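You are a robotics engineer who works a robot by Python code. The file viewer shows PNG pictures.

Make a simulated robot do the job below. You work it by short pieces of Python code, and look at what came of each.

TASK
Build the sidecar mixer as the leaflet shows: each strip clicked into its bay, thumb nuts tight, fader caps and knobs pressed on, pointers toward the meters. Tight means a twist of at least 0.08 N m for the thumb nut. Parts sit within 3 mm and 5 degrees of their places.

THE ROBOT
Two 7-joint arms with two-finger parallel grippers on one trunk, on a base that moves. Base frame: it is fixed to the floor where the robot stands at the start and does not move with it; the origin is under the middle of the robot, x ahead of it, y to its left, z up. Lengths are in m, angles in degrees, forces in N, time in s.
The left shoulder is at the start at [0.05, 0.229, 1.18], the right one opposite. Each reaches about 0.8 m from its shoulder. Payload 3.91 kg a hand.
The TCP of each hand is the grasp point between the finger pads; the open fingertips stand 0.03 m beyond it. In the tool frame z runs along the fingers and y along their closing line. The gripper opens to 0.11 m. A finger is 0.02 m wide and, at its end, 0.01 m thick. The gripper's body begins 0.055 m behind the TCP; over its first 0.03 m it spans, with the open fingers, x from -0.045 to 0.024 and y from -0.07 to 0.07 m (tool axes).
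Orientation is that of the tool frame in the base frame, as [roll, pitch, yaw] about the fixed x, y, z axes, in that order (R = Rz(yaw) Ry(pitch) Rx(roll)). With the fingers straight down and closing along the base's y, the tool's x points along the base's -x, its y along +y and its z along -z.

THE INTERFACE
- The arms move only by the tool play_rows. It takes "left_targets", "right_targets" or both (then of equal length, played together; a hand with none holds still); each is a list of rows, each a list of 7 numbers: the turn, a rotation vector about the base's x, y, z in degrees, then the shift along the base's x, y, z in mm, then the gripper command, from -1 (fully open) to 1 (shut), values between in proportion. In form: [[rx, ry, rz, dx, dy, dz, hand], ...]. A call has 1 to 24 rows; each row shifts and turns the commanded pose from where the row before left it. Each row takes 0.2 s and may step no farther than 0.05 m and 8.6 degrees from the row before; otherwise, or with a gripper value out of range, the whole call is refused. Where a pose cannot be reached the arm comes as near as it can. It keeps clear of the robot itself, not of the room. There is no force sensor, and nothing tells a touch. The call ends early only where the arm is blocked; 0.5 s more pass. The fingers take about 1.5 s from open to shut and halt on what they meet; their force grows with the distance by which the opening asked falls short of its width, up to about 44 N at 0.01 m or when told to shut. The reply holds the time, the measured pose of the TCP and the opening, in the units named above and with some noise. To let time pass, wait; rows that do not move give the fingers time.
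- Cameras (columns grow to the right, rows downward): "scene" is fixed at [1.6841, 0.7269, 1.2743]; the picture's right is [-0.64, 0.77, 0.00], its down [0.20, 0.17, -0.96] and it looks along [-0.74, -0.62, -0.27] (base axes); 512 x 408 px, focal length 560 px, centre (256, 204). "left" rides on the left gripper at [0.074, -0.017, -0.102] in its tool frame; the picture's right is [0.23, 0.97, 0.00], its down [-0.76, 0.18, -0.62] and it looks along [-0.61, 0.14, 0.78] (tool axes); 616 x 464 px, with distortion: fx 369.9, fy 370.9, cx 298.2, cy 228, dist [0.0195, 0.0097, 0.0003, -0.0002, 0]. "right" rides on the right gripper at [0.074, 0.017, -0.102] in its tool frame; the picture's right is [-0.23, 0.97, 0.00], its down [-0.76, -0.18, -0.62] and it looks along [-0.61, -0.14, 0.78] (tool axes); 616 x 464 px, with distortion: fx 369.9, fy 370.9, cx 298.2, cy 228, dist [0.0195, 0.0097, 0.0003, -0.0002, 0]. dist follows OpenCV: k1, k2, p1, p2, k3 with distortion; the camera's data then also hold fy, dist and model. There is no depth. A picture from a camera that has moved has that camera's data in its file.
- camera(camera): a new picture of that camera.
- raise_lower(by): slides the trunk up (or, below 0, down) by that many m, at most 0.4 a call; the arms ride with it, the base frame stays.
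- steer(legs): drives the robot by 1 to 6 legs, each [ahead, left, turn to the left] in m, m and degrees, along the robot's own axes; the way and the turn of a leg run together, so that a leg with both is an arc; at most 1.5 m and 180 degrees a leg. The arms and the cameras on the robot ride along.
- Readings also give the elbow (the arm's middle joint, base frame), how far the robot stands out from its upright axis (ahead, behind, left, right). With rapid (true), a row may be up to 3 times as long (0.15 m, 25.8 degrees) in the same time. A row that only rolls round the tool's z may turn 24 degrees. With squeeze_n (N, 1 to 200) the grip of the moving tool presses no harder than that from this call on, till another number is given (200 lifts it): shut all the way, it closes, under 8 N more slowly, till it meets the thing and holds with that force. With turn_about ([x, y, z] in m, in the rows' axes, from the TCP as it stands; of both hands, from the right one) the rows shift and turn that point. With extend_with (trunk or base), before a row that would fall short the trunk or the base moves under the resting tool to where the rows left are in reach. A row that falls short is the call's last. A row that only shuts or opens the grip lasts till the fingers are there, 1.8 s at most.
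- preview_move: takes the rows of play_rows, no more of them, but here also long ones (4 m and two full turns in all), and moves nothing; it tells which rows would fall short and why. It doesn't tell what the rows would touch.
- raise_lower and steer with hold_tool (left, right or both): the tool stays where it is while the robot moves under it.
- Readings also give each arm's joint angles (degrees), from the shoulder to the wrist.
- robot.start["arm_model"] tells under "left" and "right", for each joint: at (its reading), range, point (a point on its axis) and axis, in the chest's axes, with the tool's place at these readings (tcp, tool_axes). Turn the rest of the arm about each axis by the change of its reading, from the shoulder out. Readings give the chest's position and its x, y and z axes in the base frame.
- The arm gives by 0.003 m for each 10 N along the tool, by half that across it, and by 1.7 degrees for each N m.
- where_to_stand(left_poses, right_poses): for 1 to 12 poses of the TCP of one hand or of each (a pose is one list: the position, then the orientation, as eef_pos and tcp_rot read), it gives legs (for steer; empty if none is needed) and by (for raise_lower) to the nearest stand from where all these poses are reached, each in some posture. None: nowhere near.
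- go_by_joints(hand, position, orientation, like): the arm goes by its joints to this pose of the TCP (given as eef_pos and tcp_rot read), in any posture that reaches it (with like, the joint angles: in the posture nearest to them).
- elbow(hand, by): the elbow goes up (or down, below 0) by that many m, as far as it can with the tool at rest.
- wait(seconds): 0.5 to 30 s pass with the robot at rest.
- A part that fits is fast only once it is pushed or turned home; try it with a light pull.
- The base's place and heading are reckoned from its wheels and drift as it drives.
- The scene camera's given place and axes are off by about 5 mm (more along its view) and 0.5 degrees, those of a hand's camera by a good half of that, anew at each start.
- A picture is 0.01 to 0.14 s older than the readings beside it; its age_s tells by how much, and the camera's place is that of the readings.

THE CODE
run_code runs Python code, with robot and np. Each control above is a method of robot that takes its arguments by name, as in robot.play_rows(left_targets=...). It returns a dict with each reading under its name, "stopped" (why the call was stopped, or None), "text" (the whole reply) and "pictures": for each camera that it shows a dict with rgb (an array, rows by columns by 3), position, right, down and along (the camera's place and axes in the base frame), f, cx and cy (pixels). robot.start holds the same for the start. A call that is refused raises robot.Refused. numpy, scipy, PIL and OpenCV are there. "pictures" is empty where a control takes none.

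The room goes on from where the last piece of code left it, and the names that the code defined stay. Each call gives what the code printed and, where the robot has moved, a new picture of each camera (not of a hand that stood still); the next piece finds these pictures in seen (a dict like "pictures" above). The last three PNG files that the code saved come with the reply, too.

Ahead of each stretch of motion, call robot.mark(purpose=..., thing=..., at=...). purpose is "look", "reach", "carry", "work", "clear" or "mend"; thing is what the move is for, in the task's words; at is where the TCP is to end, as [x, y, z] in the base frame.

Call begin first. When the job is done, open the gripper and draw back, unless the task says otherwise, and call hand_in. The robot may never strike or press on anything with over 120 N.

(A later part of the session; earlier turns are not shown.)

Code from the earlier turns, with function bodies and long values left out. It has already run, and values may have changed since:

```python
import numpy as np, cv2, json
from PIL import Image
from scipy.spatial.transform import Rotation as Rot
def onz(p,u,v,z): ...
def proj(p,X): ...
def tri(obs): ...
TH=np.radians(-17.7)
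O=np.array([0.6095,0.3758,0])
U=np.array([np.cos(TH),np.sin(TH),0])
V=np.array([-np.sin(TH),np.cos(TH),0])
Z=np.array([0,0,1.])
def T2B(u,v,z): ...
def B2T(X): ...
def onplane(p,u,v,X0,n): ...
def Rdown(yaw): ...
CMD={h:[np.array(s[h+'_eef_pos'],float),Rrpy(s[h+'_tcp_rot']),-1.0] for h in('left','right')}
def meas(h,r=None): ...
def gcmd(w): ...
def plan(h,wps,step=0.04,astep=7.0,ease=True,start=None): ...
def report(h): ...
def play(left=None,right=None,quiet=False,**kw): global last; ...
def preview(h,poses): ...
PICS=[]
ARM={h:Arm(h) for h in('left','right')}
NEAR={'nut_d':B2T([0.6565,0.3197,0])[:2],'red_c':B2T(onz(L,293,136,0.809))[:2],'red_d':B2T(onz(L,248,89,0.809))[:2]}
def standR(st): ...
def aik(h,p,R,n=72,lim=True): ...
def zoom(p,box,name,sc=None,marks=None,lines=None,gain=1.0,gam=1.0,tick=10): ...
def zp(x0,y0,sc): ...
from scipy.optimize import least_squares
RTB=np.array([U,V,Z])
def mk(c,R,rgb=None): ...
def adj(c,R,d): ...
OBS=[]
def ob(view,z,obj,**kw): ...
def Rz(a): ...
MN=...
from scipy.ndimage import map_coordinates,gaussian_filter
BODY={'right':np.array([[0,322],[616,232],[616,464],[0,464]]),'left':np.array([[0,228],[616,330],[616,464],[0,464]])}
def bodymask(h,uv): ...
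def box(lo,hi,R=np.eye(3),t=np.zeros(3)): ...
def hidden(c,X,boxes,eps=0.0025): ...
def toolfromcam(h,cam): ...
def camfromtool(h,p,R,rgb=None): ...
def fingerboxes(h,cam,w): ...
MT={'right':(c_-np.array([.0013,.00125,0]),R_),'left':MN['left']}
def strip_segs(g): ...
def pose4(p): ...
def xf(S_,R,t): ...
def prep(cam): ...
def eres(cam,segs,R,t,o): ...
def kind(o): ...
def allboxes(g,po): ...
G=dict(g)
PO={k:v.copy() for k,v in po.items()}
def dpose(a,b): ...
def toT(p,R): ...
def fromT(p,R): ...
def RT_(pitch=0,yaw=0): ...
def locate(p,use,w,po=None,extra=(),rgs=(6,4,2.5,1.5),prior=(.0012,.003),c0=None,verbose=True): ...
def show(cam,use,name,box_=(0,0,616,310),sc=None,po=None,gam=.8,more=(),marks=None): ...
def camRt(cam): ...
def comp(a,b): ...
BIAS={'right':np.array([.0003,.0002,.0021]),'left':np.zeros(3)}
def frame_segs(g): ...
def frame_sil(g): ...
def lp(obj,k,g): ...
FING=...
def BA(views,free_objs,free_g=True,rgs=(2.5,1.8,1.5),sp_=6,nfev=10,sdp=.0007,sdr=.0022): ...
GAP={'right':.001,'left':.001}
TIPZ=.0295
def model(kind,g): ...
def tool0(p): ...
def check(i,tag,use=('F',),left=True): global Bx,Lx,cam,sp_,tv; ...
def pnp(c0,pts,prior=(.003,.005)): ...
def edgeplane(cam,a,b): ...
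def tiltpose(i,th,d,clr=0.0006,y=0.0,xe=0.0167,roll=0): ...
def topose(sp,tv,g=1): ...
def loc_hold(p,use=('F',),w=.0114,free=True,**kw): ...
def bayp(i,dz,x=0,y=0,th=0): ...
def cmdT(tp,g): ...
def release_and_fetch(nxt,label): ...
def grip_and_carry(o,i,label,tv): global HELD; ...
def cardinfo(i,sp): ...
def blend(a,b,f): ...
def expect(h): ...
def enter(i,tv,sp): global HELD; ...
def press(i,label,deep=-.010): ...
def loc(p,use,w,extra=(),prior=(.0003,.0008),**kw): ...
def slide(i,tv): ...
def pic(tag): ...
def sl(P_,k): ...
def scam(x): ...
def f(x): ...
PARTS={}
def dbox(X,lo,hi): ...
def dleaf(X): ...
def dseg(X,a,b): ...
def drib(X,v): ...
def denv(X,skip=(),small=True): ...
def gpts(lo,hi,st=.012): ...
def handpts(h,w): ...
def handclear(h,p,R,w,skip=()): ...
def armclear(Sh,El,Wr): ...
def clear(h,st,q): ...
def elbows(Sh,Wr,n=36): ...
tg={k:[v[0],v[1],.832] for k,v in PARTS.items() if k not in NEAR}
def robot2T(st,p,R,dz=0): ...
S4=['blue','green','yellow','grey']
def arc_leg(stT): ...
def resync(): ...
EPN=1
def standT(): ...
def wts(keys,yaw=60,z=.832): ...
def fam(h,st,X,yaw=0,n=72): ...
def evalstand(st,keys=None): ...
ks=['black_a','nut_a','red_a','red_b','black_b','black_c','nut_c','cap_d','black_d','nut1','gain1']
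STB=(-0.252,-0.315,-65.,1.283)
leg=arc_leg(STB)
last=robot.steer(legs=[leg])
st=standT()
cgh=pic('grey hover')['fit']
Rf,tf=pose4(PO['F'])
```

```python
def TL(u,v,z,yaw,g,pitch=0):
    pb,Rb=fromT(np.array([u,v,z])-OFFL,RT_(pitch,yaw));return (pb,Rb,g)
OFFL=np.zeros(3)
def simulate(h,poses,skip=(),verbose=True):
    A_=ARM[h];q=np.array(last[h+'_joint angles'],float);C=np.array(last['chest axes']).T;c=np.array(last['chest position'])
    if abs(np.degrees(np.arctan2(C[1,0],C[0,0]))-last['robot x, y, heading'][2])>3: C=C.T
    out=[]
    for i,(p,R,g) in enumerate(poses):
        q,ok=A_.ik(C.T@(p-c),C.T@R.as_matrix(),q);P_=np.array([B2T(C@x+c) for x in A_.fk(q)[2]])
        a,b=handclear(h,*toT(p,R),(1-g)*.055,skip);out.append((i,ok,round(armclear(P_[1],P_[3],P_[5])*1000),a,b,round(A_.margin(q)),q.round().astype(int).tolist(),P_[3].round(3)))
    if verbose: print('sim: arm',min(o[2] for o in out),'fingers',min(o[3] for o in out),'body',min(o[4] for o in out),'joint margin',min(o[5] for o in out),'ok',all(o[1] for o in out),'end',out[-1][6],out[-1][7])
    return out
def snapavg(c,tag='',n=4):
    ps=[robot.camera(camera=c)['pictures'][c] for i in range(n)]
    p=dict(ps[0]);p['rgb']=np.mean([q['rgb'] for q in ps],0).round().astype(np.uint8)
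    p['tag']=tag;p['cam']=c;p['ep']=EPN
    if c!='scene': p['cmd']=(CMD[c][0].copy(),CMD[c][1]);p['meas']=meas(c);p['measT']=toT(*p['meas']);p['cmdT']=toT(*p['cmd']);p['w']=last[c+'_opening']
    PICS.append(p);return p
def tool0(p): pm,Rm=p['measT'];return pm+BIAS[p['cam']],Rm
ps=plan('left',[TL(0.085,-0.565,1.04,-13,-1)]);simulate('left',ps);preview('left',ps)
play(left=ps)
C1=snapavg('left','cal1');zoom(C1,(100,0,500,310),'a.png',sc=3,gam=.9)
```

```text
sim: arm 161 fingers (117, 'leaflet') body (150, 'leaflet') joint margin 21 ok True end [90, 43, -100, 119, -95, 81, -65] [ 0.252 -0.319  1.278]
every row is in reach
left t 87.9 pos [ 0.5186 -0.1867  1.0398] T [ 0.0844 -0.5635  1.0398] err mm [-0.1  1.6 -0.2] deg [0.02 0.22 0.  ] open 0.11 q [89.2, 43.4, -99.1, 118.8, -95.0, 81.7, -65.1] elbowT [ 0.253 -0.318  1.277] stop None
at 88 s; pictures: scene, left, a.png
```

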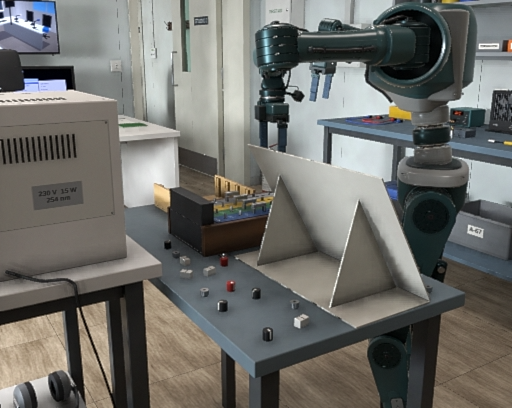

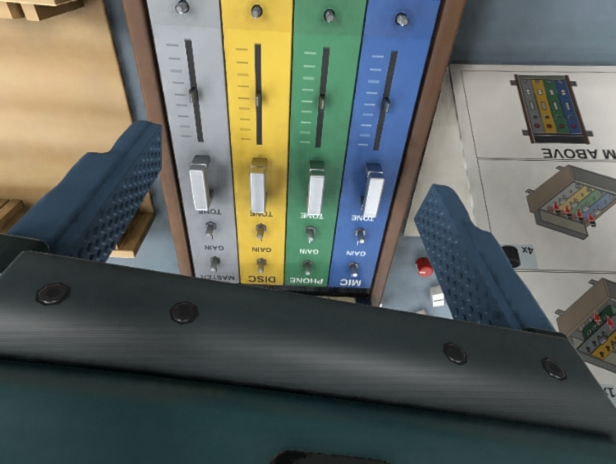

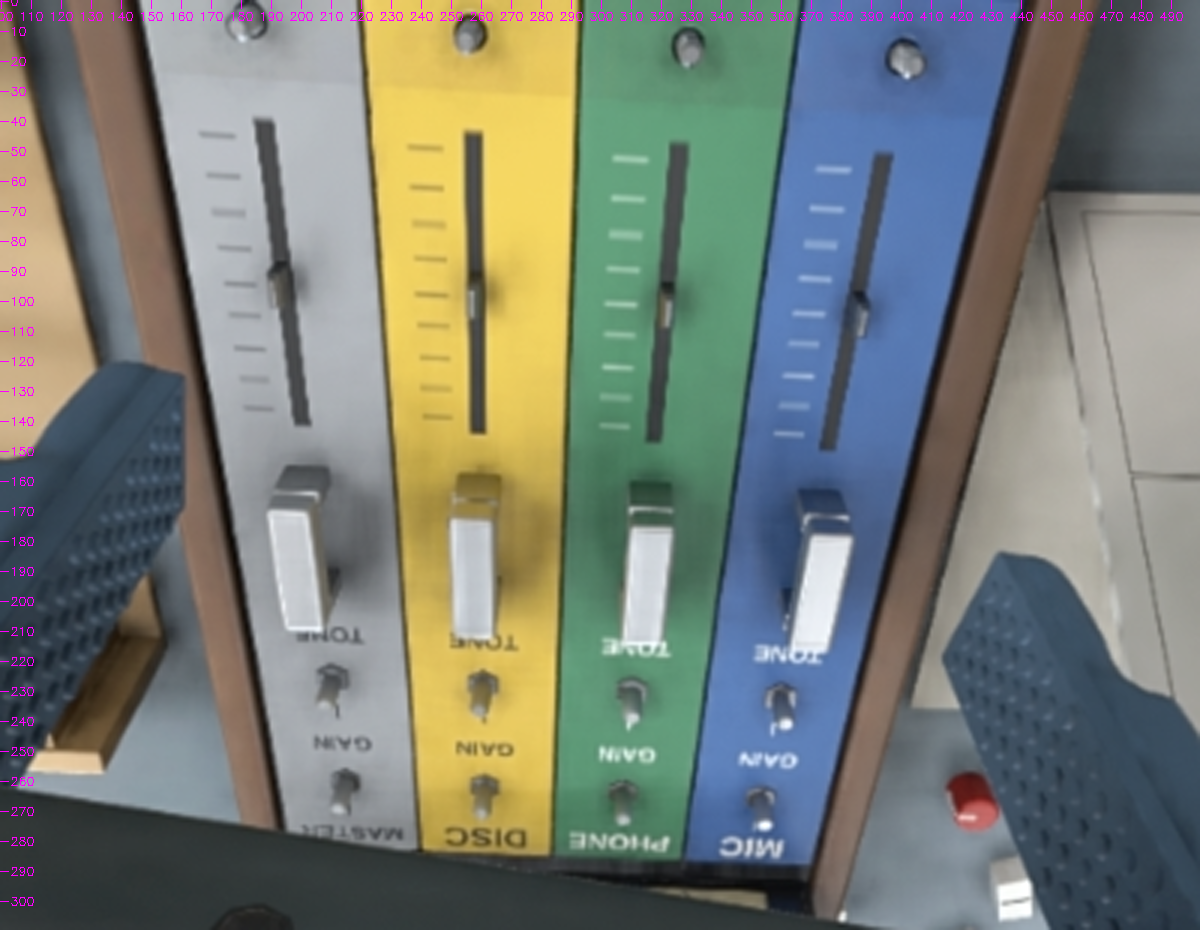

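```python
MT['left']=adj(*MN['left'],np.array([0,0.0005,-.004,0,0,0]))
z=zp(100,0,3)
def SP(o,k): R,t=pose4(PO[o]);return t+R@np.array(lp(o,k,G))
pts=[(SP('grey','s0'),z(263,119)),(SP('grey','s1'),z(302,425)),(SP('yellow','s0'),z(473,131)),(SP('yellow','s1'),z(478,433)),(SP('green','s0'),z(680,143)),(SP('green','s1'),z(654,441)),(SP('blue','s0'),z(884,153)),(SP('blue','s1'),z(828,450)),(SP('blue','gain'),z(765,823)),(SP('blue','tone'),z(785,722)),(SP('blue','fL'),z(810,863)),(SP('yellow','fR'),z(421,849))]
c0=pnp(camRt(camfromtool('left',*tool0(C1))),pts,prior=(.02,.03))
def model(kind,g):
    if kind=='F':
        a=frame_segs(g);b,N=frame_sil(g);k=(np.abs(b[:,0,1])>0.08)&(np.abs(b[:,0,1])<0.1)&(b[:,0,0]>.25)
        ka=(a[:,0,2]>-.01)&~(np.isin(a[:,0,0],[g['r0'],g['r1']]))
        return np.vstack([a[ka],b[k]]),np.vstack([np.zeros((ka.sum(),2,3)),N[k]])
    a=strip_segs(g)[:-8];N=np.zeros((len(a),2,3));a[0,:,1]=.02305;a[1,:,1]=-.02305
    return a[2:],N[2:]
cam=locate(C1,['F']+S4,.11,c0=c0,prior=(.003,.005),rgs=(3,2,1.5));tv=toolfromcam('left',cam);print('vis-meas',dpose(tv,tool0(C1)))
show(cam,['F']+S4,'a.png',(100,0,500,310),3)
a=np.hstack([zoom(C1,(130,110,180,190),None,sc=12,gam=.7),zoom(C1,(400,170,450,250),None,sc=12,gam=.7)]);Image.fromarray(a).save('b.png')
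```

```text
pnp [5.9 2.9 3.7] [ 0.05  0.93 -1.3 ] [-0.  -0.1 -0.1 -0.1 -0.   0.1  0.2  0.1 -0.  -0.1 -0.2  0.1  0.3  0.1 -0.4 -0.2 -0.   0.   0.1 -0.  -0.   0.   0.2  0.1]
locate n 346 med px 0.12 corr [-0.1   0.64  0.54] [-0.12  0.05  0.08] sd mm [0.53 0.55 0.21]
vis-meas [ 4.22  8.46 -0.75 -0.2   0.1   1.68]
at 88 s; pictures: a.png, b.png
```

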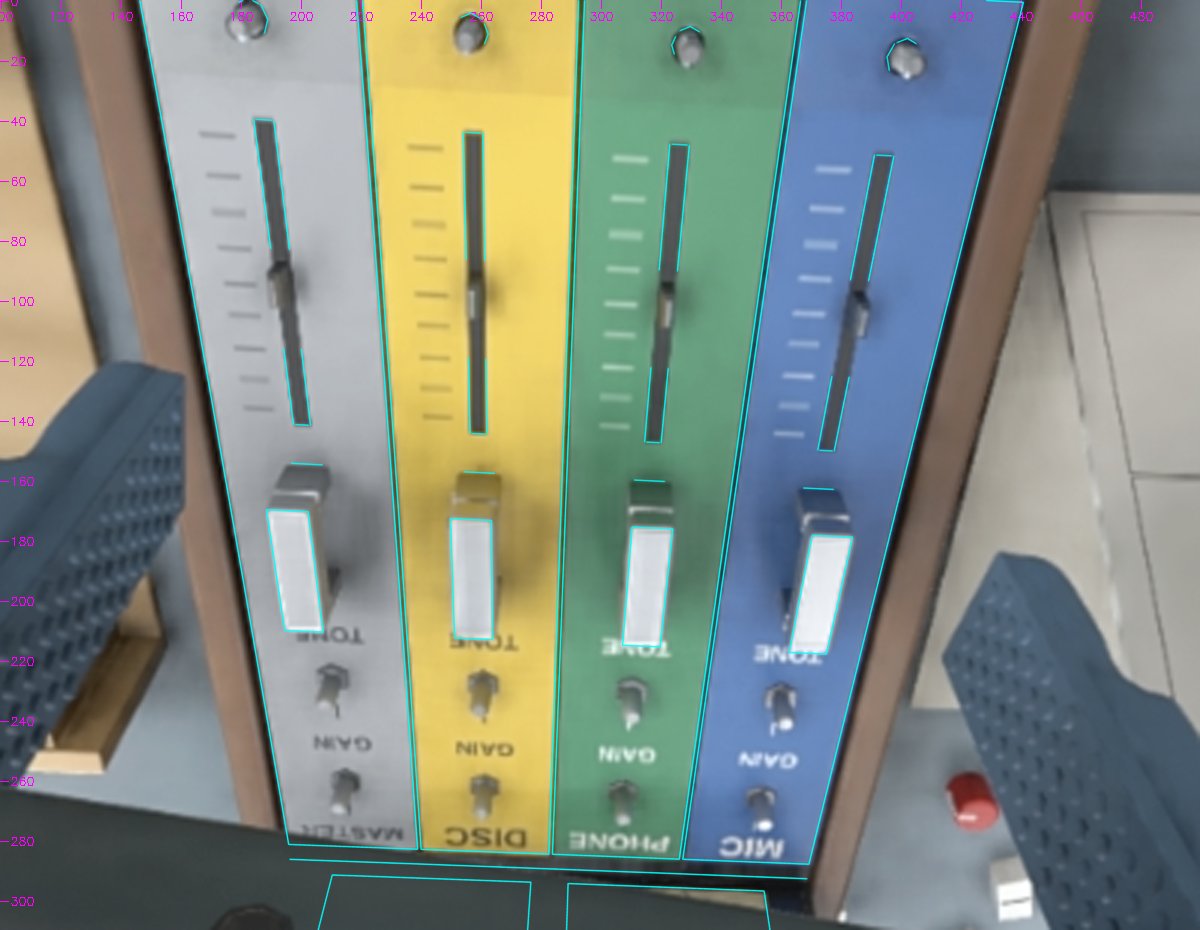

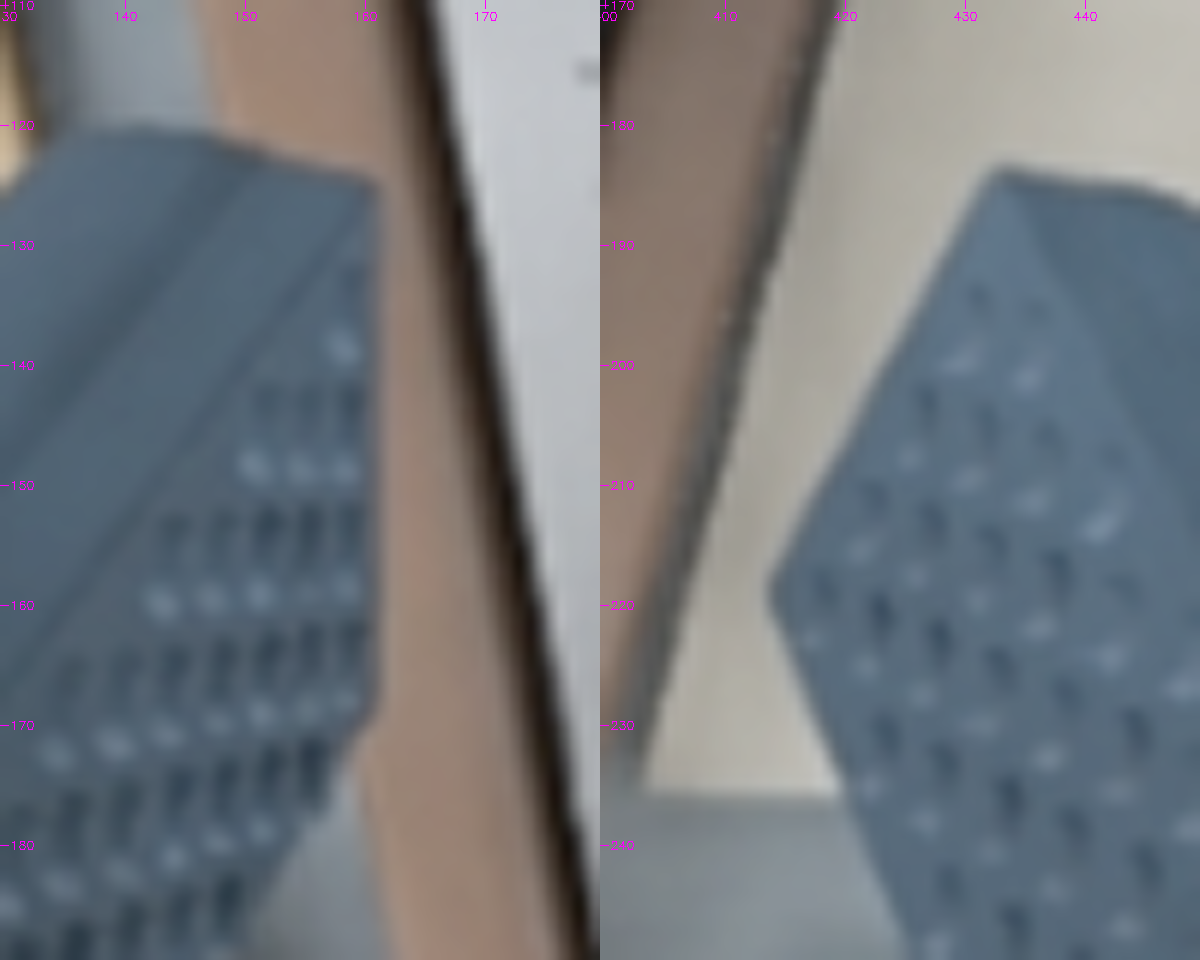

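```python
za=zp(130,110,12);zb_=zp(400-50,170,12)
FING['left']=[(np.array(za(381,181)),(1.,-1,.11)),(np.array(za(380,712)),(-1.,-1,.11)),(np.array(zb_(994,165)),(1.,1,.11)),(np.array(zb_(766,592)),(-1.,1,.11))]
cam=mk(*MT['left']);print([(onz(cam,*q,.0295)*1000).round(1) for q,_ in FING['left']])
def set_epoch(O_,TH_):
    global O,TH,U,V,RTB
    O=np.array(O_,float);TH=float(TH_);U=np.array([np.cos(TH),np.sin(TH),0]);V=np.array([-np.sin(TH),np.cos(TH),0]);RTB=np.array([U,V,Z])
    for p in PICS:
        if p.get('ep')==EPN and 'meas' in p: p['measT']=toT(*p['meas']);p['cmdT']=toT(*p['cmd'])
def shift_epoch(tv,p):
    """make the reading of picture p agree with the seen tool pose tv (place and heading only)"""
    dth=Rot.from_matrix(tv[1]@p['measT'][1].T).as_rotvec()[2];th=TH-dth;o=p['meas'][0]-Rz(th)@tv[0];o[2]=O[2];set_epoch(o,th)
O0,TH0=O.copy(),TH
shift_epoch(tv,C1);print(O,np.degrees(TH),dpose(tv,tool0(C1)))
ps=plan('left',[TL(0.19,-0.58,1.04,80,-1),TL(0.30,-0.545,1.03,168,-1)],astep=8.3,step=.03);simulate('left',ps);preview('left',ps[:24])
print(len(ps))
```

```text
[array([  8.4, -55.2,  29.5]), array([-11.1, -55.2,  29.5]), array([ 7.9, 56.9, 29.5]), array([-11.5,  56.9,  29.5])]
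[0.6192 0.3663 0.    ] -19.37991079806996 [ 0.    0.   -0.75 -0.2   0.1   0.  ]
sim: arm 137 fingers (73, 'leaflet') body (75, 'leaflet') joint margin 26 ok True end [86, 53, -96, 87, -92, 81, 73] [ 0.253 -0.252  1.266]
every row is in reach
23
at 88 s; pictures: scene
```

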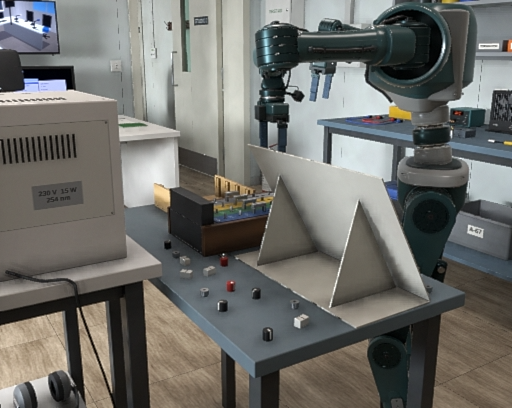

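```python
play(left=ps)
C2=snapavg('left','cal2')
cam,tv=loc(C2,['F']+S4,.11,prior=(.004,.008),rgs=(8,6,4,2.5,1.5))
show(cam,['F']+S4,'a.png',(100,0,500,310),3)
```

```text
left t 92.9 pos [ 0.7204 -0.2462  1.0306] T [ 0.2988 -0.5442  1.0306] err mm [-0.9  1.2  0.6] deg [ 0.27  0.07 -0.12] open 0.11 q [85.4, 53.0, -95.1, 87.1, -92.2, 81.2, 72.8] elbowT [ 0.252 -0.252  1.266] stop None
locate n 235 med px 0.19 corr [ 5.21 -0.56 -1.87] [ 0.05  0.12 -0.02] sd mm [0.64 0.67 0.33]
  vis-meas [ 4.99 -0.43 -1.71  0.05  0.12 -0.02]
at 93 s; pictures: scene, left, a.png
```

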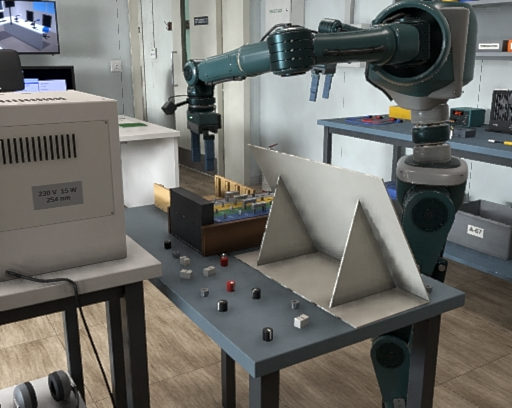

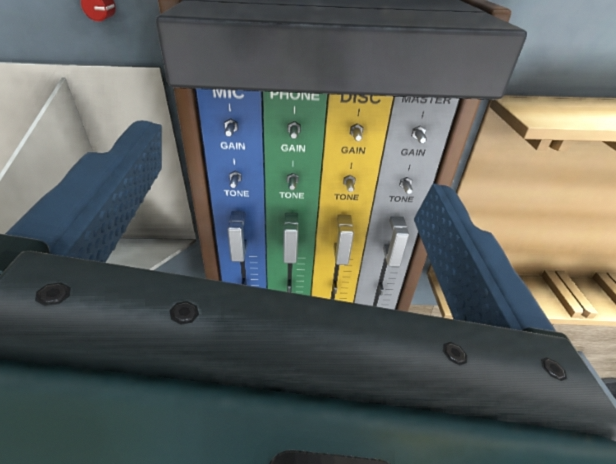

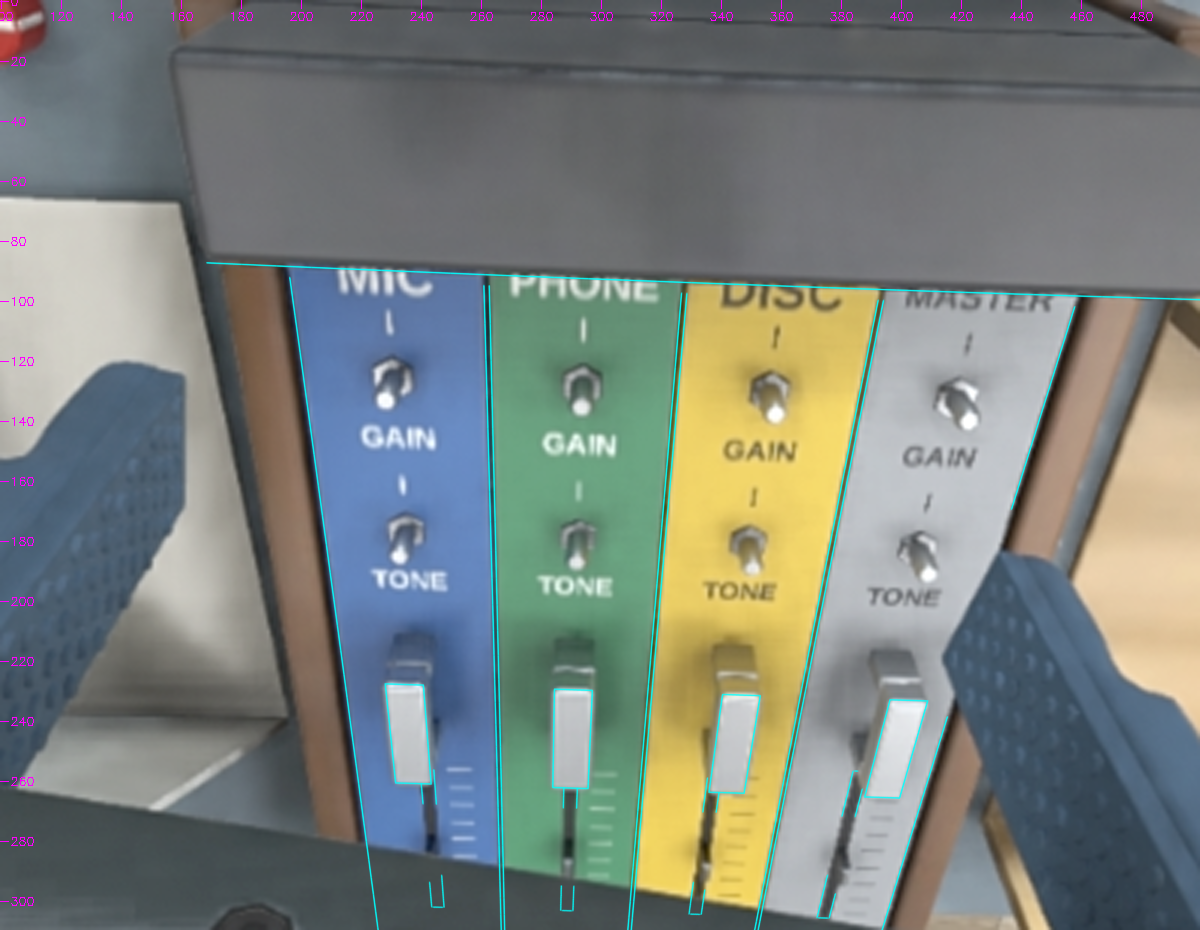

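```python
def edge_search(im,uv,nrm,rg,thr=3.0,pol=None):
    tt=np.arange(-rg-1,rg+1.01,0.25);tn=np.c_[-nrm[:,1],nrm[:,0]];pr=0
    for o in(-1,0,1):
        Pp=uv[:,None,:]+tt[None,:,None]*nrm[:,None,:]+o*tn[:,None,:]
        pr=pr+np.stack([map_coordinates(im[...,c],[Pp[...,1],Pp[...,0]],order=1,mode='nearest') for c in range(3)],-1)/3
    df=pr[:,4:]-pr[:,:-4];gm=np.linalg.norm(df,axis=2);t2=tt[2:-2]
    if pol is not None:
        k=pol!=0;gm[k]=np.linalg.norm(np.maximum(-df[k]*pol[k,None,None],0),axis=2)
    gm=gaussian_filter(gm,(0,1.2),mode='nearest')
    pk=(gm[:,1:-1]>=gm[:,:-2])&(gm[:,1:-1]>gm[:,2:]);sc=np.where(pk,np.sqrt(gm[:,1:-1])*np.exp(-.5*(t2[1:-1]/(rg*.8))**2),0)
    j=sc.argmax(1)+1;i=np.arange(len(uv));a,b,c=gm[i,j-1],gm[i,j],gm[i,j+1]
    off=t2[j]+.25*np.clip(.5*(a-c)/np.minimum(a-2*b+c,-1e-9),-1,1);ok=(sc.max(1)>0)&(b>thr)
    return off,ok,b
def collect(cam,h,segs,N,R,t,boxes,rg,sp_=4):
    S_=xf(segs,R,t);c=cam['position'];idx=[];fr=[]
    for i,(a,b) in enumerate(S_):
        if N[i,1].any():
            dv=c-(a+b)/2;n1,n2=N[i]@R.T
            if (n1@dv)*(n2@dv)>0: continue
        da,db=(a-c)@cam['along'],(b-c)@cam['along']
        if max(da,db)<0.03: continue
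        n=int(np.clip(np.linalg.norm(b-a)*370/max((da+db)/2,.08)/sp_,2,50))
        idx+=[i]*n;fr+=list((np.arange(n)+.5)/n)
    idx=np.array(idx,int);fr=np.array(fr)
    X=S_[idx,0]+fr[:,None]*(S_[idx,1]-S_[idx,0]);dd=S_[idx,1]-S_[idx,0];dd/=np.linalg.norm(dd,axis=1)[:,None]
    dep=(X-c)@cam['along'];uv=proj(cam,X);tg_=proj(cam,X+dd*1e-4)-uv;tg_/=np.linalg.norm(tg_,axis=1)[:,None]+1e-12;nr=np.c_[-tg_[:,1],tg_[:,0]]
    pv=np.where(N[idx,1].any(1)[:,None],0,N[idx,0])@R.T;pol=np.sign(((proj(cam,X+pv*1e-4)-uv)*nr).sum(1))*pv.any(1)
    ok=(dep>.03)&(dep>.55*np.linalg.norm(X-c,axis=1))&(uv[:,0]>4)&(uv[:,0]<611)&(uv[:,1]>4)&bodymask(h,uv)&~hidden(c,X,boxes)
    idx,fr,uv,nr,pol=idx[ok],fr[ok],uv[ok],nr[ok],pol[ok]
    if not len(idx): return idx,fr,uv,nr,np.zeros(0)
    off,ok,mag=edge_search(prep(cam),uv,nr,rg,pol=pol)
    return idx[ok],fr[ok],(uv+off[:,None]*nr)[ok],nr[ok],np.clip(mag[ok]/12,0.3,1)
BODY['left']=np.array([[0,246],[616,336],[616,464],[0,464]])
G['r3']=.2935
def model(kind,g):
    if kind=='F':
        a=frame_segs(g);b,N=frame_sil(g);k=(np.abs(b[:,0,1])>0.08)&(np.abs(b[:,0,1])<0.1)&(b[:,0,0]>.25)
        ka=(a[:,0,2]>-.01)&~(np.isin(a[:,0,0],[g['r0'],g['r1']]))&~((a[:,0,0]==g['r2'])&(a[:,0,2]==0))
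        W=g['W'];c=np.array([[(g['r3'],-W,g['bt']),(g['r3'],W,g['bt'])]]+[[(g['r2'],sg*W,g['bt']),(g['r3'],sg*W,g['bt'])] for sg in(1,-1)]);Nc=np.array([[(1,0,0),(0,0,1)],[(0,1,0),(0,0,1)],[(0,-1,0),(0,0,1)]],float)
        return np.vstack([a[ka],b[k],c]),np.vstack([np.zeros((ka.sum(),2,3)),N[k],Nc])
    a=strip_segs(g)[:-9];N=np.zeros((len(a),2,3))
    N[0,0]=(0,1,0);N[1,0]=(0,-1,0);N[2,0]=(-1,0,0);N[3,0]=(1,0,0);N[4,0]=N[5,0]=(0,-1,0);N[7,0]=N[8,0]=(0,1,0);N[12,0]=(1,0,0);N[13,0]=(-1,0,0)
    return a,N
def frame_boxes(g,R,t):
    W=g['W'];return [box([g['c0'],W+.001,-.07],[.297,g['co']-.0016,g['cz']-.0016],R,t),box([g['c0'],-g['co']+.0016,-.07],[.297,-W-.001,g['cz']-.0016],R,t),box([g['r2']+.0005,-W+.0005,-.07],[g['r3']-.0005,W-.0005,g['bt']-.0005],R,t)]
z=zp(100,0,3)
for o,g_,t_ in(('blue',(386,399),(400,554)),('green',(582,406),(576,560)),('yellow',(775,413),(753,566)),('grey',(968,420),(929,573))): ob('C2',z,o,gain=g_,tone=t_)
ob('C1',z,'blue',gain=(765,823),tone=(785,722))
def calib(views,free=(),rgs=(2.5,1.8,1.5),sdp=.0006,sdr=.002,h='left',mount=True,extra=None):
    """mount of the left camera, the base's place of this stand and some sizes"""
    xg=np.array([G[k] for k in free]);ng=len(free);x=np.r_[xg,np.zeros(11+6*len(views))];M0=MT[h];gp0=GAP[h];O_,TH_=O.copy(),TH
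    def un(x):
        g=dict(G);g.update(zip(free,x));e=x[ng:ng+4];mt=adj(*M0,x[ng+4:ng+10]*mount);gap=gp0+x[ng+10]*mount;n=ng+11
        pri=[(x[:ng]-xg)/.002,e/[.02,.02,.003,.05],(mt[0]-MN[h][0])/.004,Rot.from_matrix(mt[1]@MN[h][1].T).as_rotvec()/.006,[(gap-.0011)/.0003],x[ng+4:ng+11]*1e-3];tools={};cams={}
        for k,p in views.items():
            dl=x[n:n+6];n+=6;pri.append(dl/np.repeat([sdp,sdr],3))
            if p['ep']==EPN: R_=Rz(-(TH_+e[3]));pm=R_@(p['meas'][0]-O_-e[:3]);Rm=R_@p['meas'][1].as_matrix()
            else: pm,Rm=p['measT']
            tools[k]=(pm+dl[:3],Rot.from_rotvec(dl[3:]).as_matrix()@Rm);cams[k]=mk(*comp(tools[k],mt),p['rgb'])
        return g,e,mt,gap,tools,cams,np.concatenate(pri)
    sms={k:prep(dict(rgb=p['rgb'])) for k,p in views.items()};PT={k:[q for q in OBS if q[0]==k] for k in views};rob=lambda e:np.sign(e)*np.sqrt(np.log1p(e*e))
    for rg in rgs:
        g,e,mt,gap,tools,cams,pri=un(x);EO={};MT[h]=mt
        if rg:
            for k,p in views.items():
                cam=dict(cams[k],sm=sms[k]);bx=allboxes(g,PO)+fingerboxes(h,cam,p['w']+.004)+list(p.get('occ',[]))
                for o in PO: EO[k,o]=collect(cam,h,*model(kind(o),g),*pose4(PO[o]),bx,rg,6)
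        def f(x):
            g,e,mt,gap,tools,cams,pri=un(x);M={k:model(k,g)[0] for k in 'FS'};r=[np.zeros(0)]
            for k,o in PT.items():
                if o: r.append((proj(cams[k],[PO[q[1]][:3]+Rz(PO[q[1]][3])@np.array(lp(q[1],q[2],g)) for q in o])-np.array([q[3] for q in o])).ravel()/.35)
            r.append((proj(mk(*mt),[(a*.0097,b*(w/2+gap),TIPZ) for q,(a,b,w) in FING[h]])-np.array([q for q,_ in FING[h]])).ravel()/.5)
            return np.r_[pri,rob(np.concatenate(r)/3)*3,rob(np.concatenate([eres(cams[k],M[kind(o)],*pose4(PO[o]),e_)/.7 for (k,o),e_ in EO.items()]+[np.zeros(0)]))]
        x=least_squares(f,x,x_scale=.003,max_nfev=10).x
    g,e,mt,gap,tools,cams,pri=un(x);MT[h]=mt;GAP[h]=gap;G.update(g);set_epoch(O_+e[:3],TH_+e[3])
    print('mount',((mt[0]-MN[h][0])*1000).round(2),np.degrees(Rot.from_matrix(mt[1]@MN[h][1].T).as_rotvec()).round(2),'gap',round(gap*1000,2),'base',O,np.degrees(TH),{k:round(G[k]*1000,2) for k in free})
    for k,p in views.items(): p['fit']=dict(cams[k],cam=h);print(k,'vis-meas',dpose(tools[k],p['measT']),'vis-cmd',dpose(tools[k],p['cmdT']))
    print('tips',(proj(mk(*mt),[(a*.0097,b*(w/2+gap),TIPZ) for q,(a,b,w) in FING[h]])-np.array([q for q,_ in FING[h]])).round(1).tolist())
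    return tools
ob('C1',z,'grey',s0=(263,119),s1=(302,425));ob('C1',z,'blue',s0=(884,153),s1=(828,450))
tools=calib({'C1':C1,'C2':C2},rgs=(0,));tools=calib({'C1':C1,'C2':C2},free=('t1','t2','tz','r3','bt'))
```

```text
mount [ 3.46 -1.08 -3.43] [ 0.16  0.02 -0.16] gap 0.98 base [0.6151 0.3674 0.0008] -19.12613623259559 {}
C1 vis-meas [ 0.    0.1  -0.16  0.01  0.01 -0.02] vis-cmd [-0.61  1.58 -0.36 -0.05  0.23 -0.02]
C2 vis-meas [ 0.   -0.1   0.13  0.02  0.01  0.03] vis-cmd [-1.25  0.69  0.73  0.26  0.17 -0.09]
tips [[-0.0, 0.2], [-0.1, -0.1], [0.1, -0.1], [-0.1, 0.0]]
mount [ 2.86 -0.95 -3.64] [ 0.19  0.25 -0.16] gap 0.94 base [0.6151 0.3671 0.0007] -19.15875168989715 {'t1': np.float64(174.17), 't2': np.float64(216.87), 'tz': np.float64(13.43), 'r3': np.float64(293.5), 'bt': np.float64(51.43)}
C1 vis-meas [ 0.15  0.18  0.33 -0.08  0.01 -0.06] vis-cmd [-0.47  1.65  0.13 -0.14  0.22 -0.06]
C2 vis-meas [-0.15 -0.18 -0.32 -0.07 -0.02  0.08] vis-cmd [-1.39  0.61  0.28  0.16  0.14 -0.04]
tips [[-0.0, 0.1], [-0.1, -0.1], [0.1, -0.1], [-0.1, 0.1]]
at 93 s; pictures: none, as the robot has not moved
```

```python
n=PARTS['nut_a']
ps=plan('left',[TL(n[0]-.004,n[1]-.004,0.975,179,gcmd(.045)),TL(n[0]+.001,n[1],0.93,179,gcmd(.03)),TL(n[0]+.001,n[1],0.872,179,gcmd(.028))],step=.025);simulate('left',ps,skip=('nut_a',));preview('left',ps)
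robot.mark(purpose='reach',thing='thumb nut',at=list(T2B(n[0],n[1],.832)))
play(left=ps)
C3=snapavg('left','nut_a hover');zoom(C3,(150,30,450,300),'a.png',sc=4,gam=.8)
Sx=snapavg('scene','x',3);zoom(Sx,(120,120,260,290),'b.png',sc=6,gam=.7)
```

```text
sim: arm 58 fingers (29, 'cap_a') body (14, 'bridge') joint margin 35 ok True end [68, 45, -96, 51, -88, 63, 56] [ 0.242 -0.282  1.196]
every row is in reach
left t 95.6 pos [ 0.8346 -0.2358  0.8719] T [ 0.4052 -0.4975  0.8712] err mm [-1.  -1.5 -0.8] deg [ 0.    0.   -0.04] open 0.0284 q [69.1, 45.3, -98.1, 51.5, -87.4, 62.8, 56.4] elbowT [ 0.242 -0.281  1.197] stop None
at 96 s; pictures: scene, left, a.png, b.png
```

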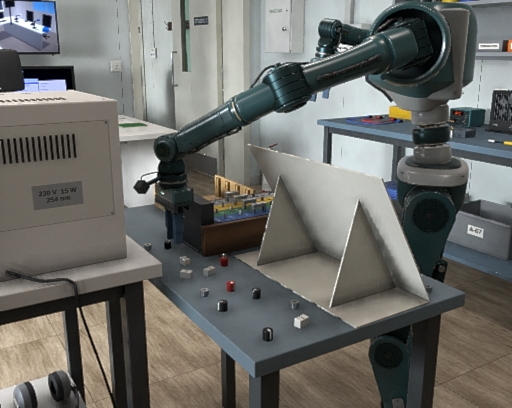

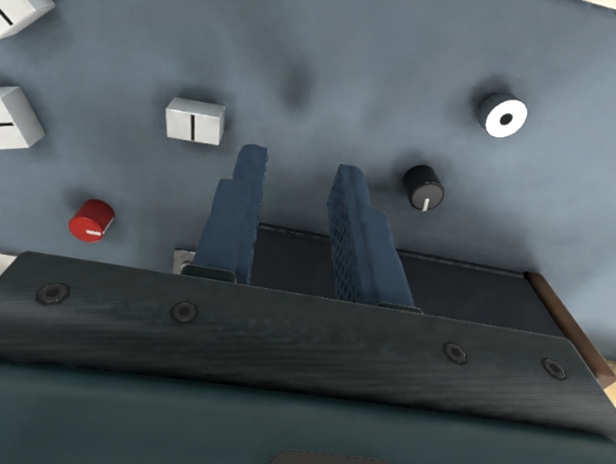

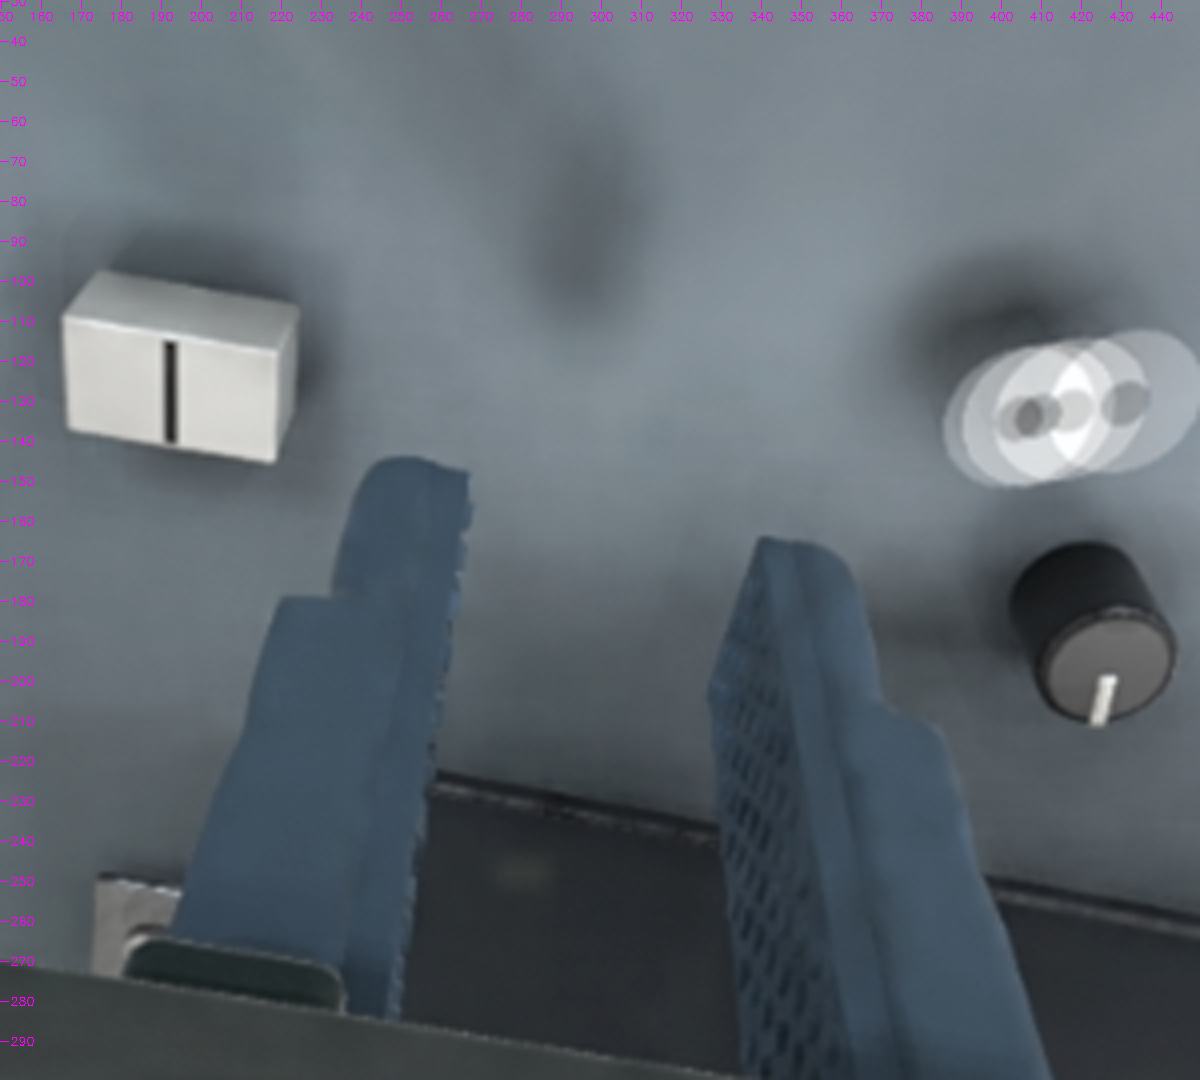

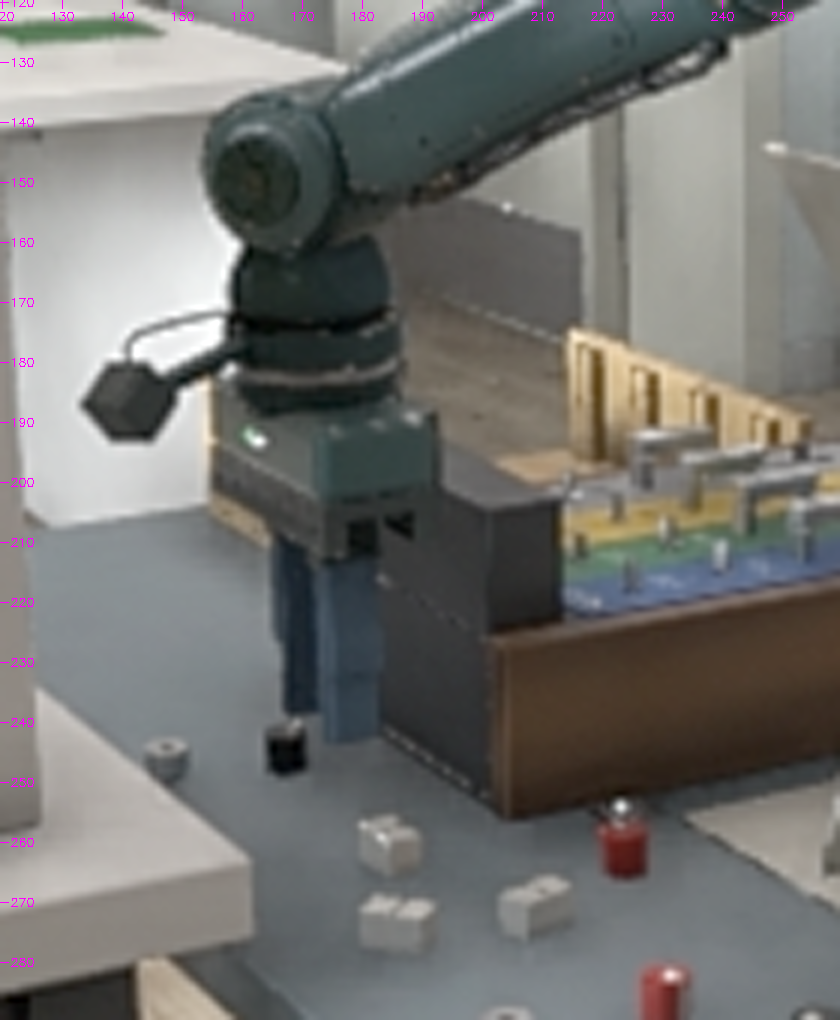

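```python
a0=seen['left']['rgb']
last=robot.wait(seconds=1.0)
C3=snapavg('left','nut_a hover2');print(np.abs(C3['rgb'].astype(int)-a0)[80:150,460:550].mean(),np.abs(C3['rgb'].astype(int)-a0)[80:150,150:240].mean())
report('left')
zoom(C3,(380,60,580,240),'a.png',sc=6,gam=.8)
Sx2=snapavg('scene','x',6);zoom(Sx2,(120,220,330,350),'b.png',sc=7,gam=.8)
```

```text
3.8935978835978835 3.847089947089947
left t 96.9 pos [ 0.8346 -0.2357  0.872 ] T [ 0.4051 -0.4974  0.8713] err mm [-1.  -1.4 -0.7] deg [ 0.    0.   -0.04] open 0.0284 q [69.1, 45.3, -98.1, 51.6, -87.4, 62.9, 56.4] elbowT [ 0.242 -0.281  1.197] stop None
at 97 s; pictures: scene, a.png, b.png
```

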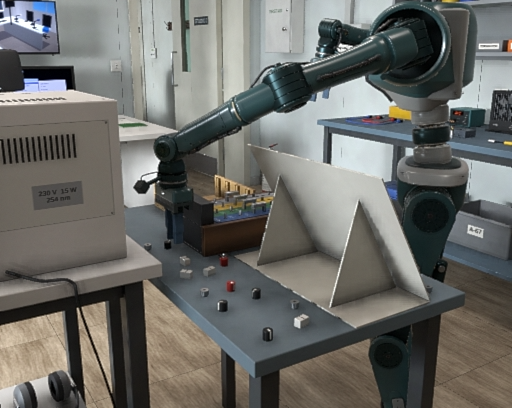

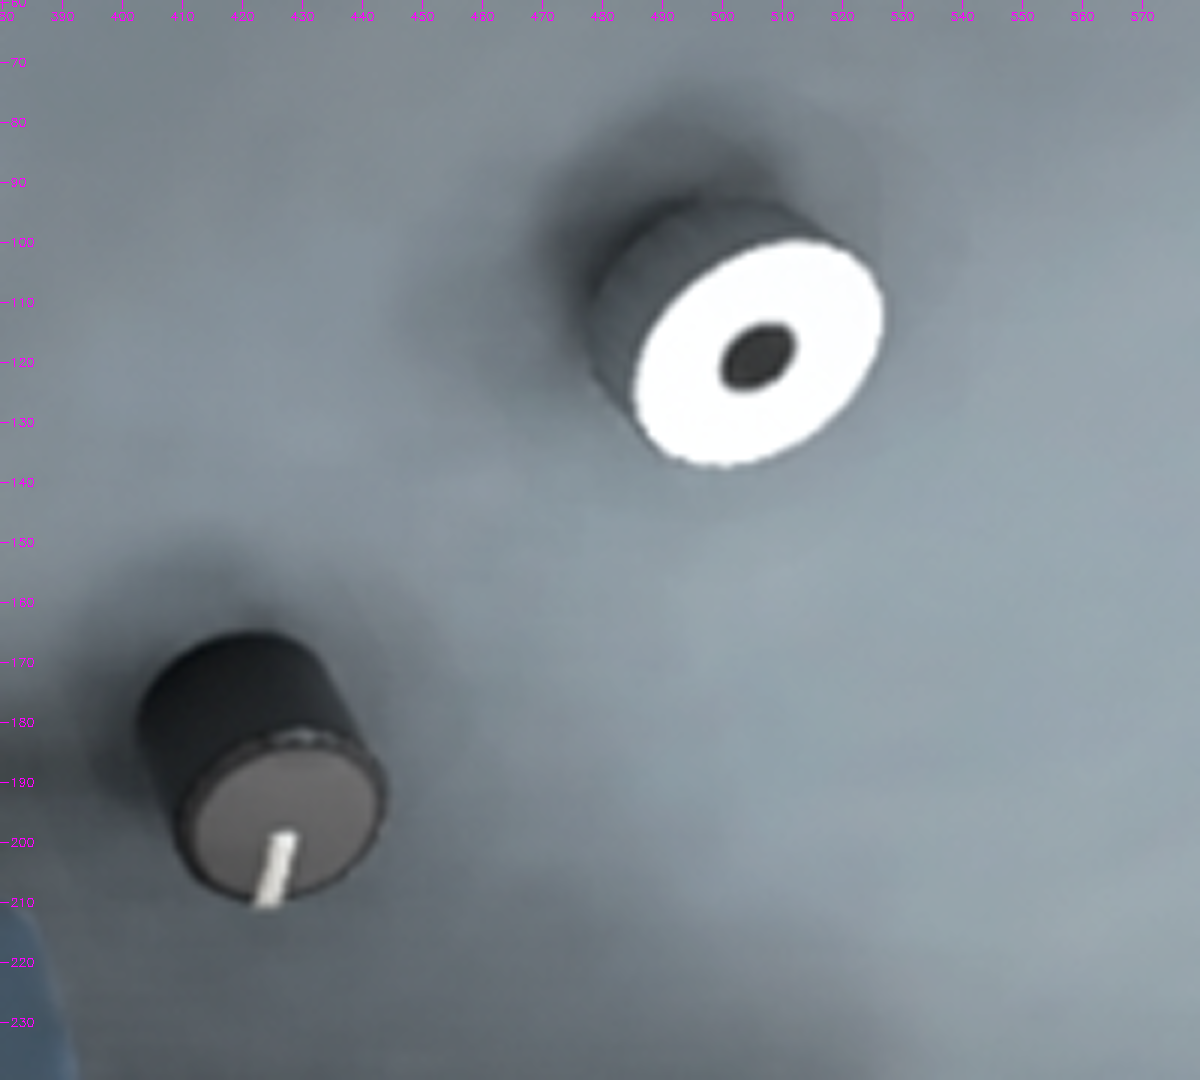

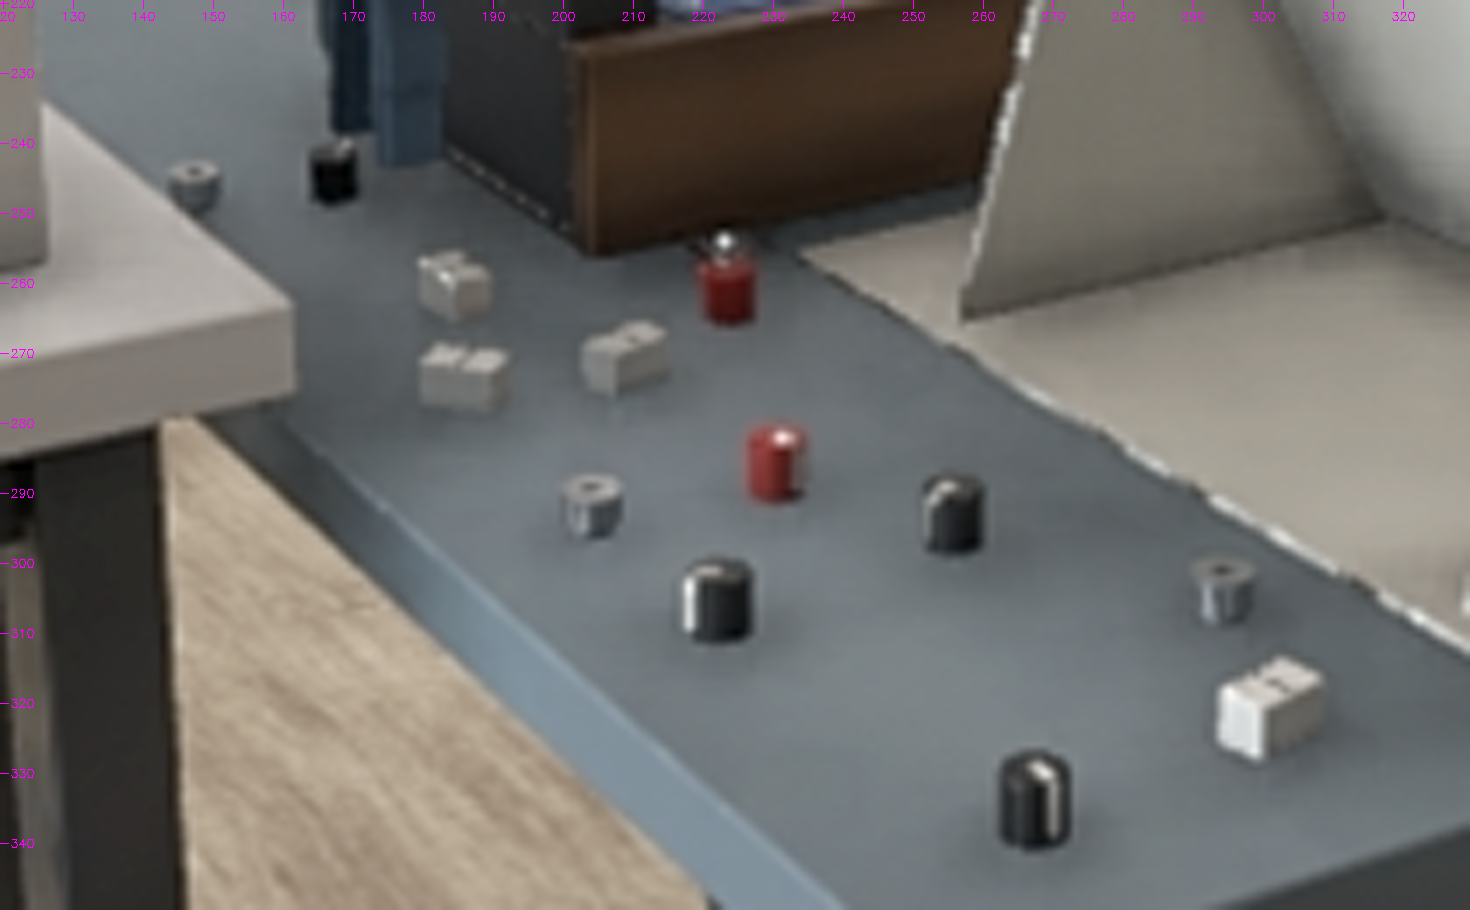

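```python
def camof(p,tv=None):
    cam=camfromtool(p['cam'],*(tv or tool0(p)),p['rgb']);cam['cam']=p['cam'];prep(cam);return cam
def fitcircle(cam,c,r,boxes=(),rgs=(4,2.5,1.5),free_r=True,arc=None,pol=0,n=72):
    x=np.array([c[0],c[1],r]);a=np.linspace(0,2*np.pi,n,endpoint=False);D=np.c_[np.cos(a),np.sin(a),0*a]
    if arc is not None:
        d=cam['position'][:2]-np.array(c[:2]);d/=np.linalg.norm(d);k=D[:,:2]@d;D=D[(k>=arc[0])&(k<=arc[1])]
    Pt=lambda x,D:np.array([x[0],x[1],c[2]])+D*x[2]
    for rg in rgs:
        X=Pt(x,D);uv=proj(cam,X);T_=proj(cam,X+np.cross(Z,D)*1e-4)-uv;T_/=np.linalg.norm(T_,axis=1)[:,None];nr=np.c_[-T_[:,1],T_[:,0]]
        nr*=np.sign(((proj(cam,X+D*1e-4)-uv)*nr).sum(1))[:,None]
        ok=(uv[:,0]>3)&(uv[:,0]<612)&(uv[:,1]>3)&bodymask(cam['cam'],uv)&~hidden(cam['position'],X,boxes,eps=.0005)
        off,ok2,mag=edge_search(cam['sm'],uv[ok],nr[ok],rg,pol=np.full(ok.sum(),float(pol)));Dk=D[ok][ok2];q=(uv[ok]+off[:,None]*nr[ok])[ok2];nk=nr[ok][ok2]
        so=least_squares(lambda y:np.r_[((proj(cam,Pt(y,Dk))-q)*nk).sum(1)/max(.4,rg/4),(y[2]-r)/(.002 if free_r else 1e-5)],x,loss='cauchy',x_scale=.001);x=so.x
    return np.array([x[0],x[1],c[2]]),x[2],len(q),np.median(np.abs(so.fun))*.4
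def circ(cam,c,r): a=np.linspace(0,2*np.pi,49);return proj(cam,np.array(c)+r*np.c_[np.cos(a),np.sin(a),0*a])
cam=camof(C3);z=zp(380,60,6);z4=zp(150,30,4)
print('frame foot z',[ (Rf.T@(onplane(cam,*z4(*q),tf+Rf@[G['r3'],0,0],Rf[:,0])-tf)).round(4) for q in((440,772),(1190,910))])
for zz in(.810,.812,.814):
    c,r,n_,e=fitcircle(cam,onz(cam,*z(758,356),zz),.009,pol=1);print('nut',c,r,n_,e,'bottom z',onplane(cam,*z(648,217),c+(cam['position']-c)*[1,1,0]/np.linalg.norm((cam['position']-c)[:2])*r,(cam['position']-c)*[1,1,0])[2])
for zz in(.816,.818):
    c,r,n_,e=fitcircle(cam,onz(cam,*z(286,825),zz),.008,pol=1);print('black top',c,r,n_,e)
X=np.array([onz(cam,*z4(*q),.8135) for q in((62,316),(279,350),(275,464),(67,429))]);print('cap_a',X.mean(0),np.linalg.norm(X-np.roll(X,1,0),axis=1)*1000)
for nm,a,b in(('a',(102,271),X[0]),('b',(300,306),X[1])):
    print('cap bottom',tri([(cam,*z4(*a)),(mk(b+[0,0,.1],np.diag([1,-1,-1.])),298.2,228)]))
print('red_a',onz(cam,86,227,.817),PARTS['red_a'],PARTS['cap_a'],PARTS['black_a'])
FING['left']+=[(np.array(z4(470,472)),(1.,-1,.0284)),(np.array(z4(762,535)),(1.,1,.0284))]
print((proj(mk(*MT['left']),[(a*.0097,b*(w/2+GAP['left']),TIPZ) for q,(a,b,w) in FING['left']])-np.array([q for q,_ in FING['left']])).round(1).tolist())
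```

```text
frame foot z [array([ 0.2935,  0.0796, -0.0707]), array([ 0.2935, -0.043 , -0.0713])]
nut [ 0.4367 -0.5886  0.81  ] 0.008789953769927411 72 0.07249423698697263 bottom z 0.7985003906569599
nut [ 0.4372 -0.5873  0.812 ] 0.008684681274025873 72 0.0724981661309603 bottom z 0.8006381526441917
nut [ 0.4378 -0.586   0.814 ] 0.00857940743835116 72 0.07254346990145152 bottom z 0.8027759127520973
black top [ 0.3925 -0.568   0.816 ] 0.0073757210890324255 68 0.10382879345771262
black top [ 0.3937 -0.567   0.818 ] 0.007284097365889719 68 0.10384411514453207
cap_a [ 0.4037 -0.4475  0.8135] [13.6357 23.9984 14.1727 24.1932]
cap bottom (array([ 0.4098, -0.4354,  0.798 ]), [0.2, 0.2])
cap bottom (array([ 0.4112, -0.4593,  0.7995]), [0.1, 0.1])
red_a [ 0.3351 -0.3937  0.817 ] [ 0.3345 -0.3897  0.8185] [ 0.4053 -0.4448  0.8155] [ 0.3933 -0.5668  0.8185]
[[-0.0, 0.1], [-0.1, -0.1], [0.1, -0.1], [-0.1, 0.1], [-0.0, 0.1], [-0.0, 0.1]]
at 97 s; pictures: none, as the robot has not moved
```

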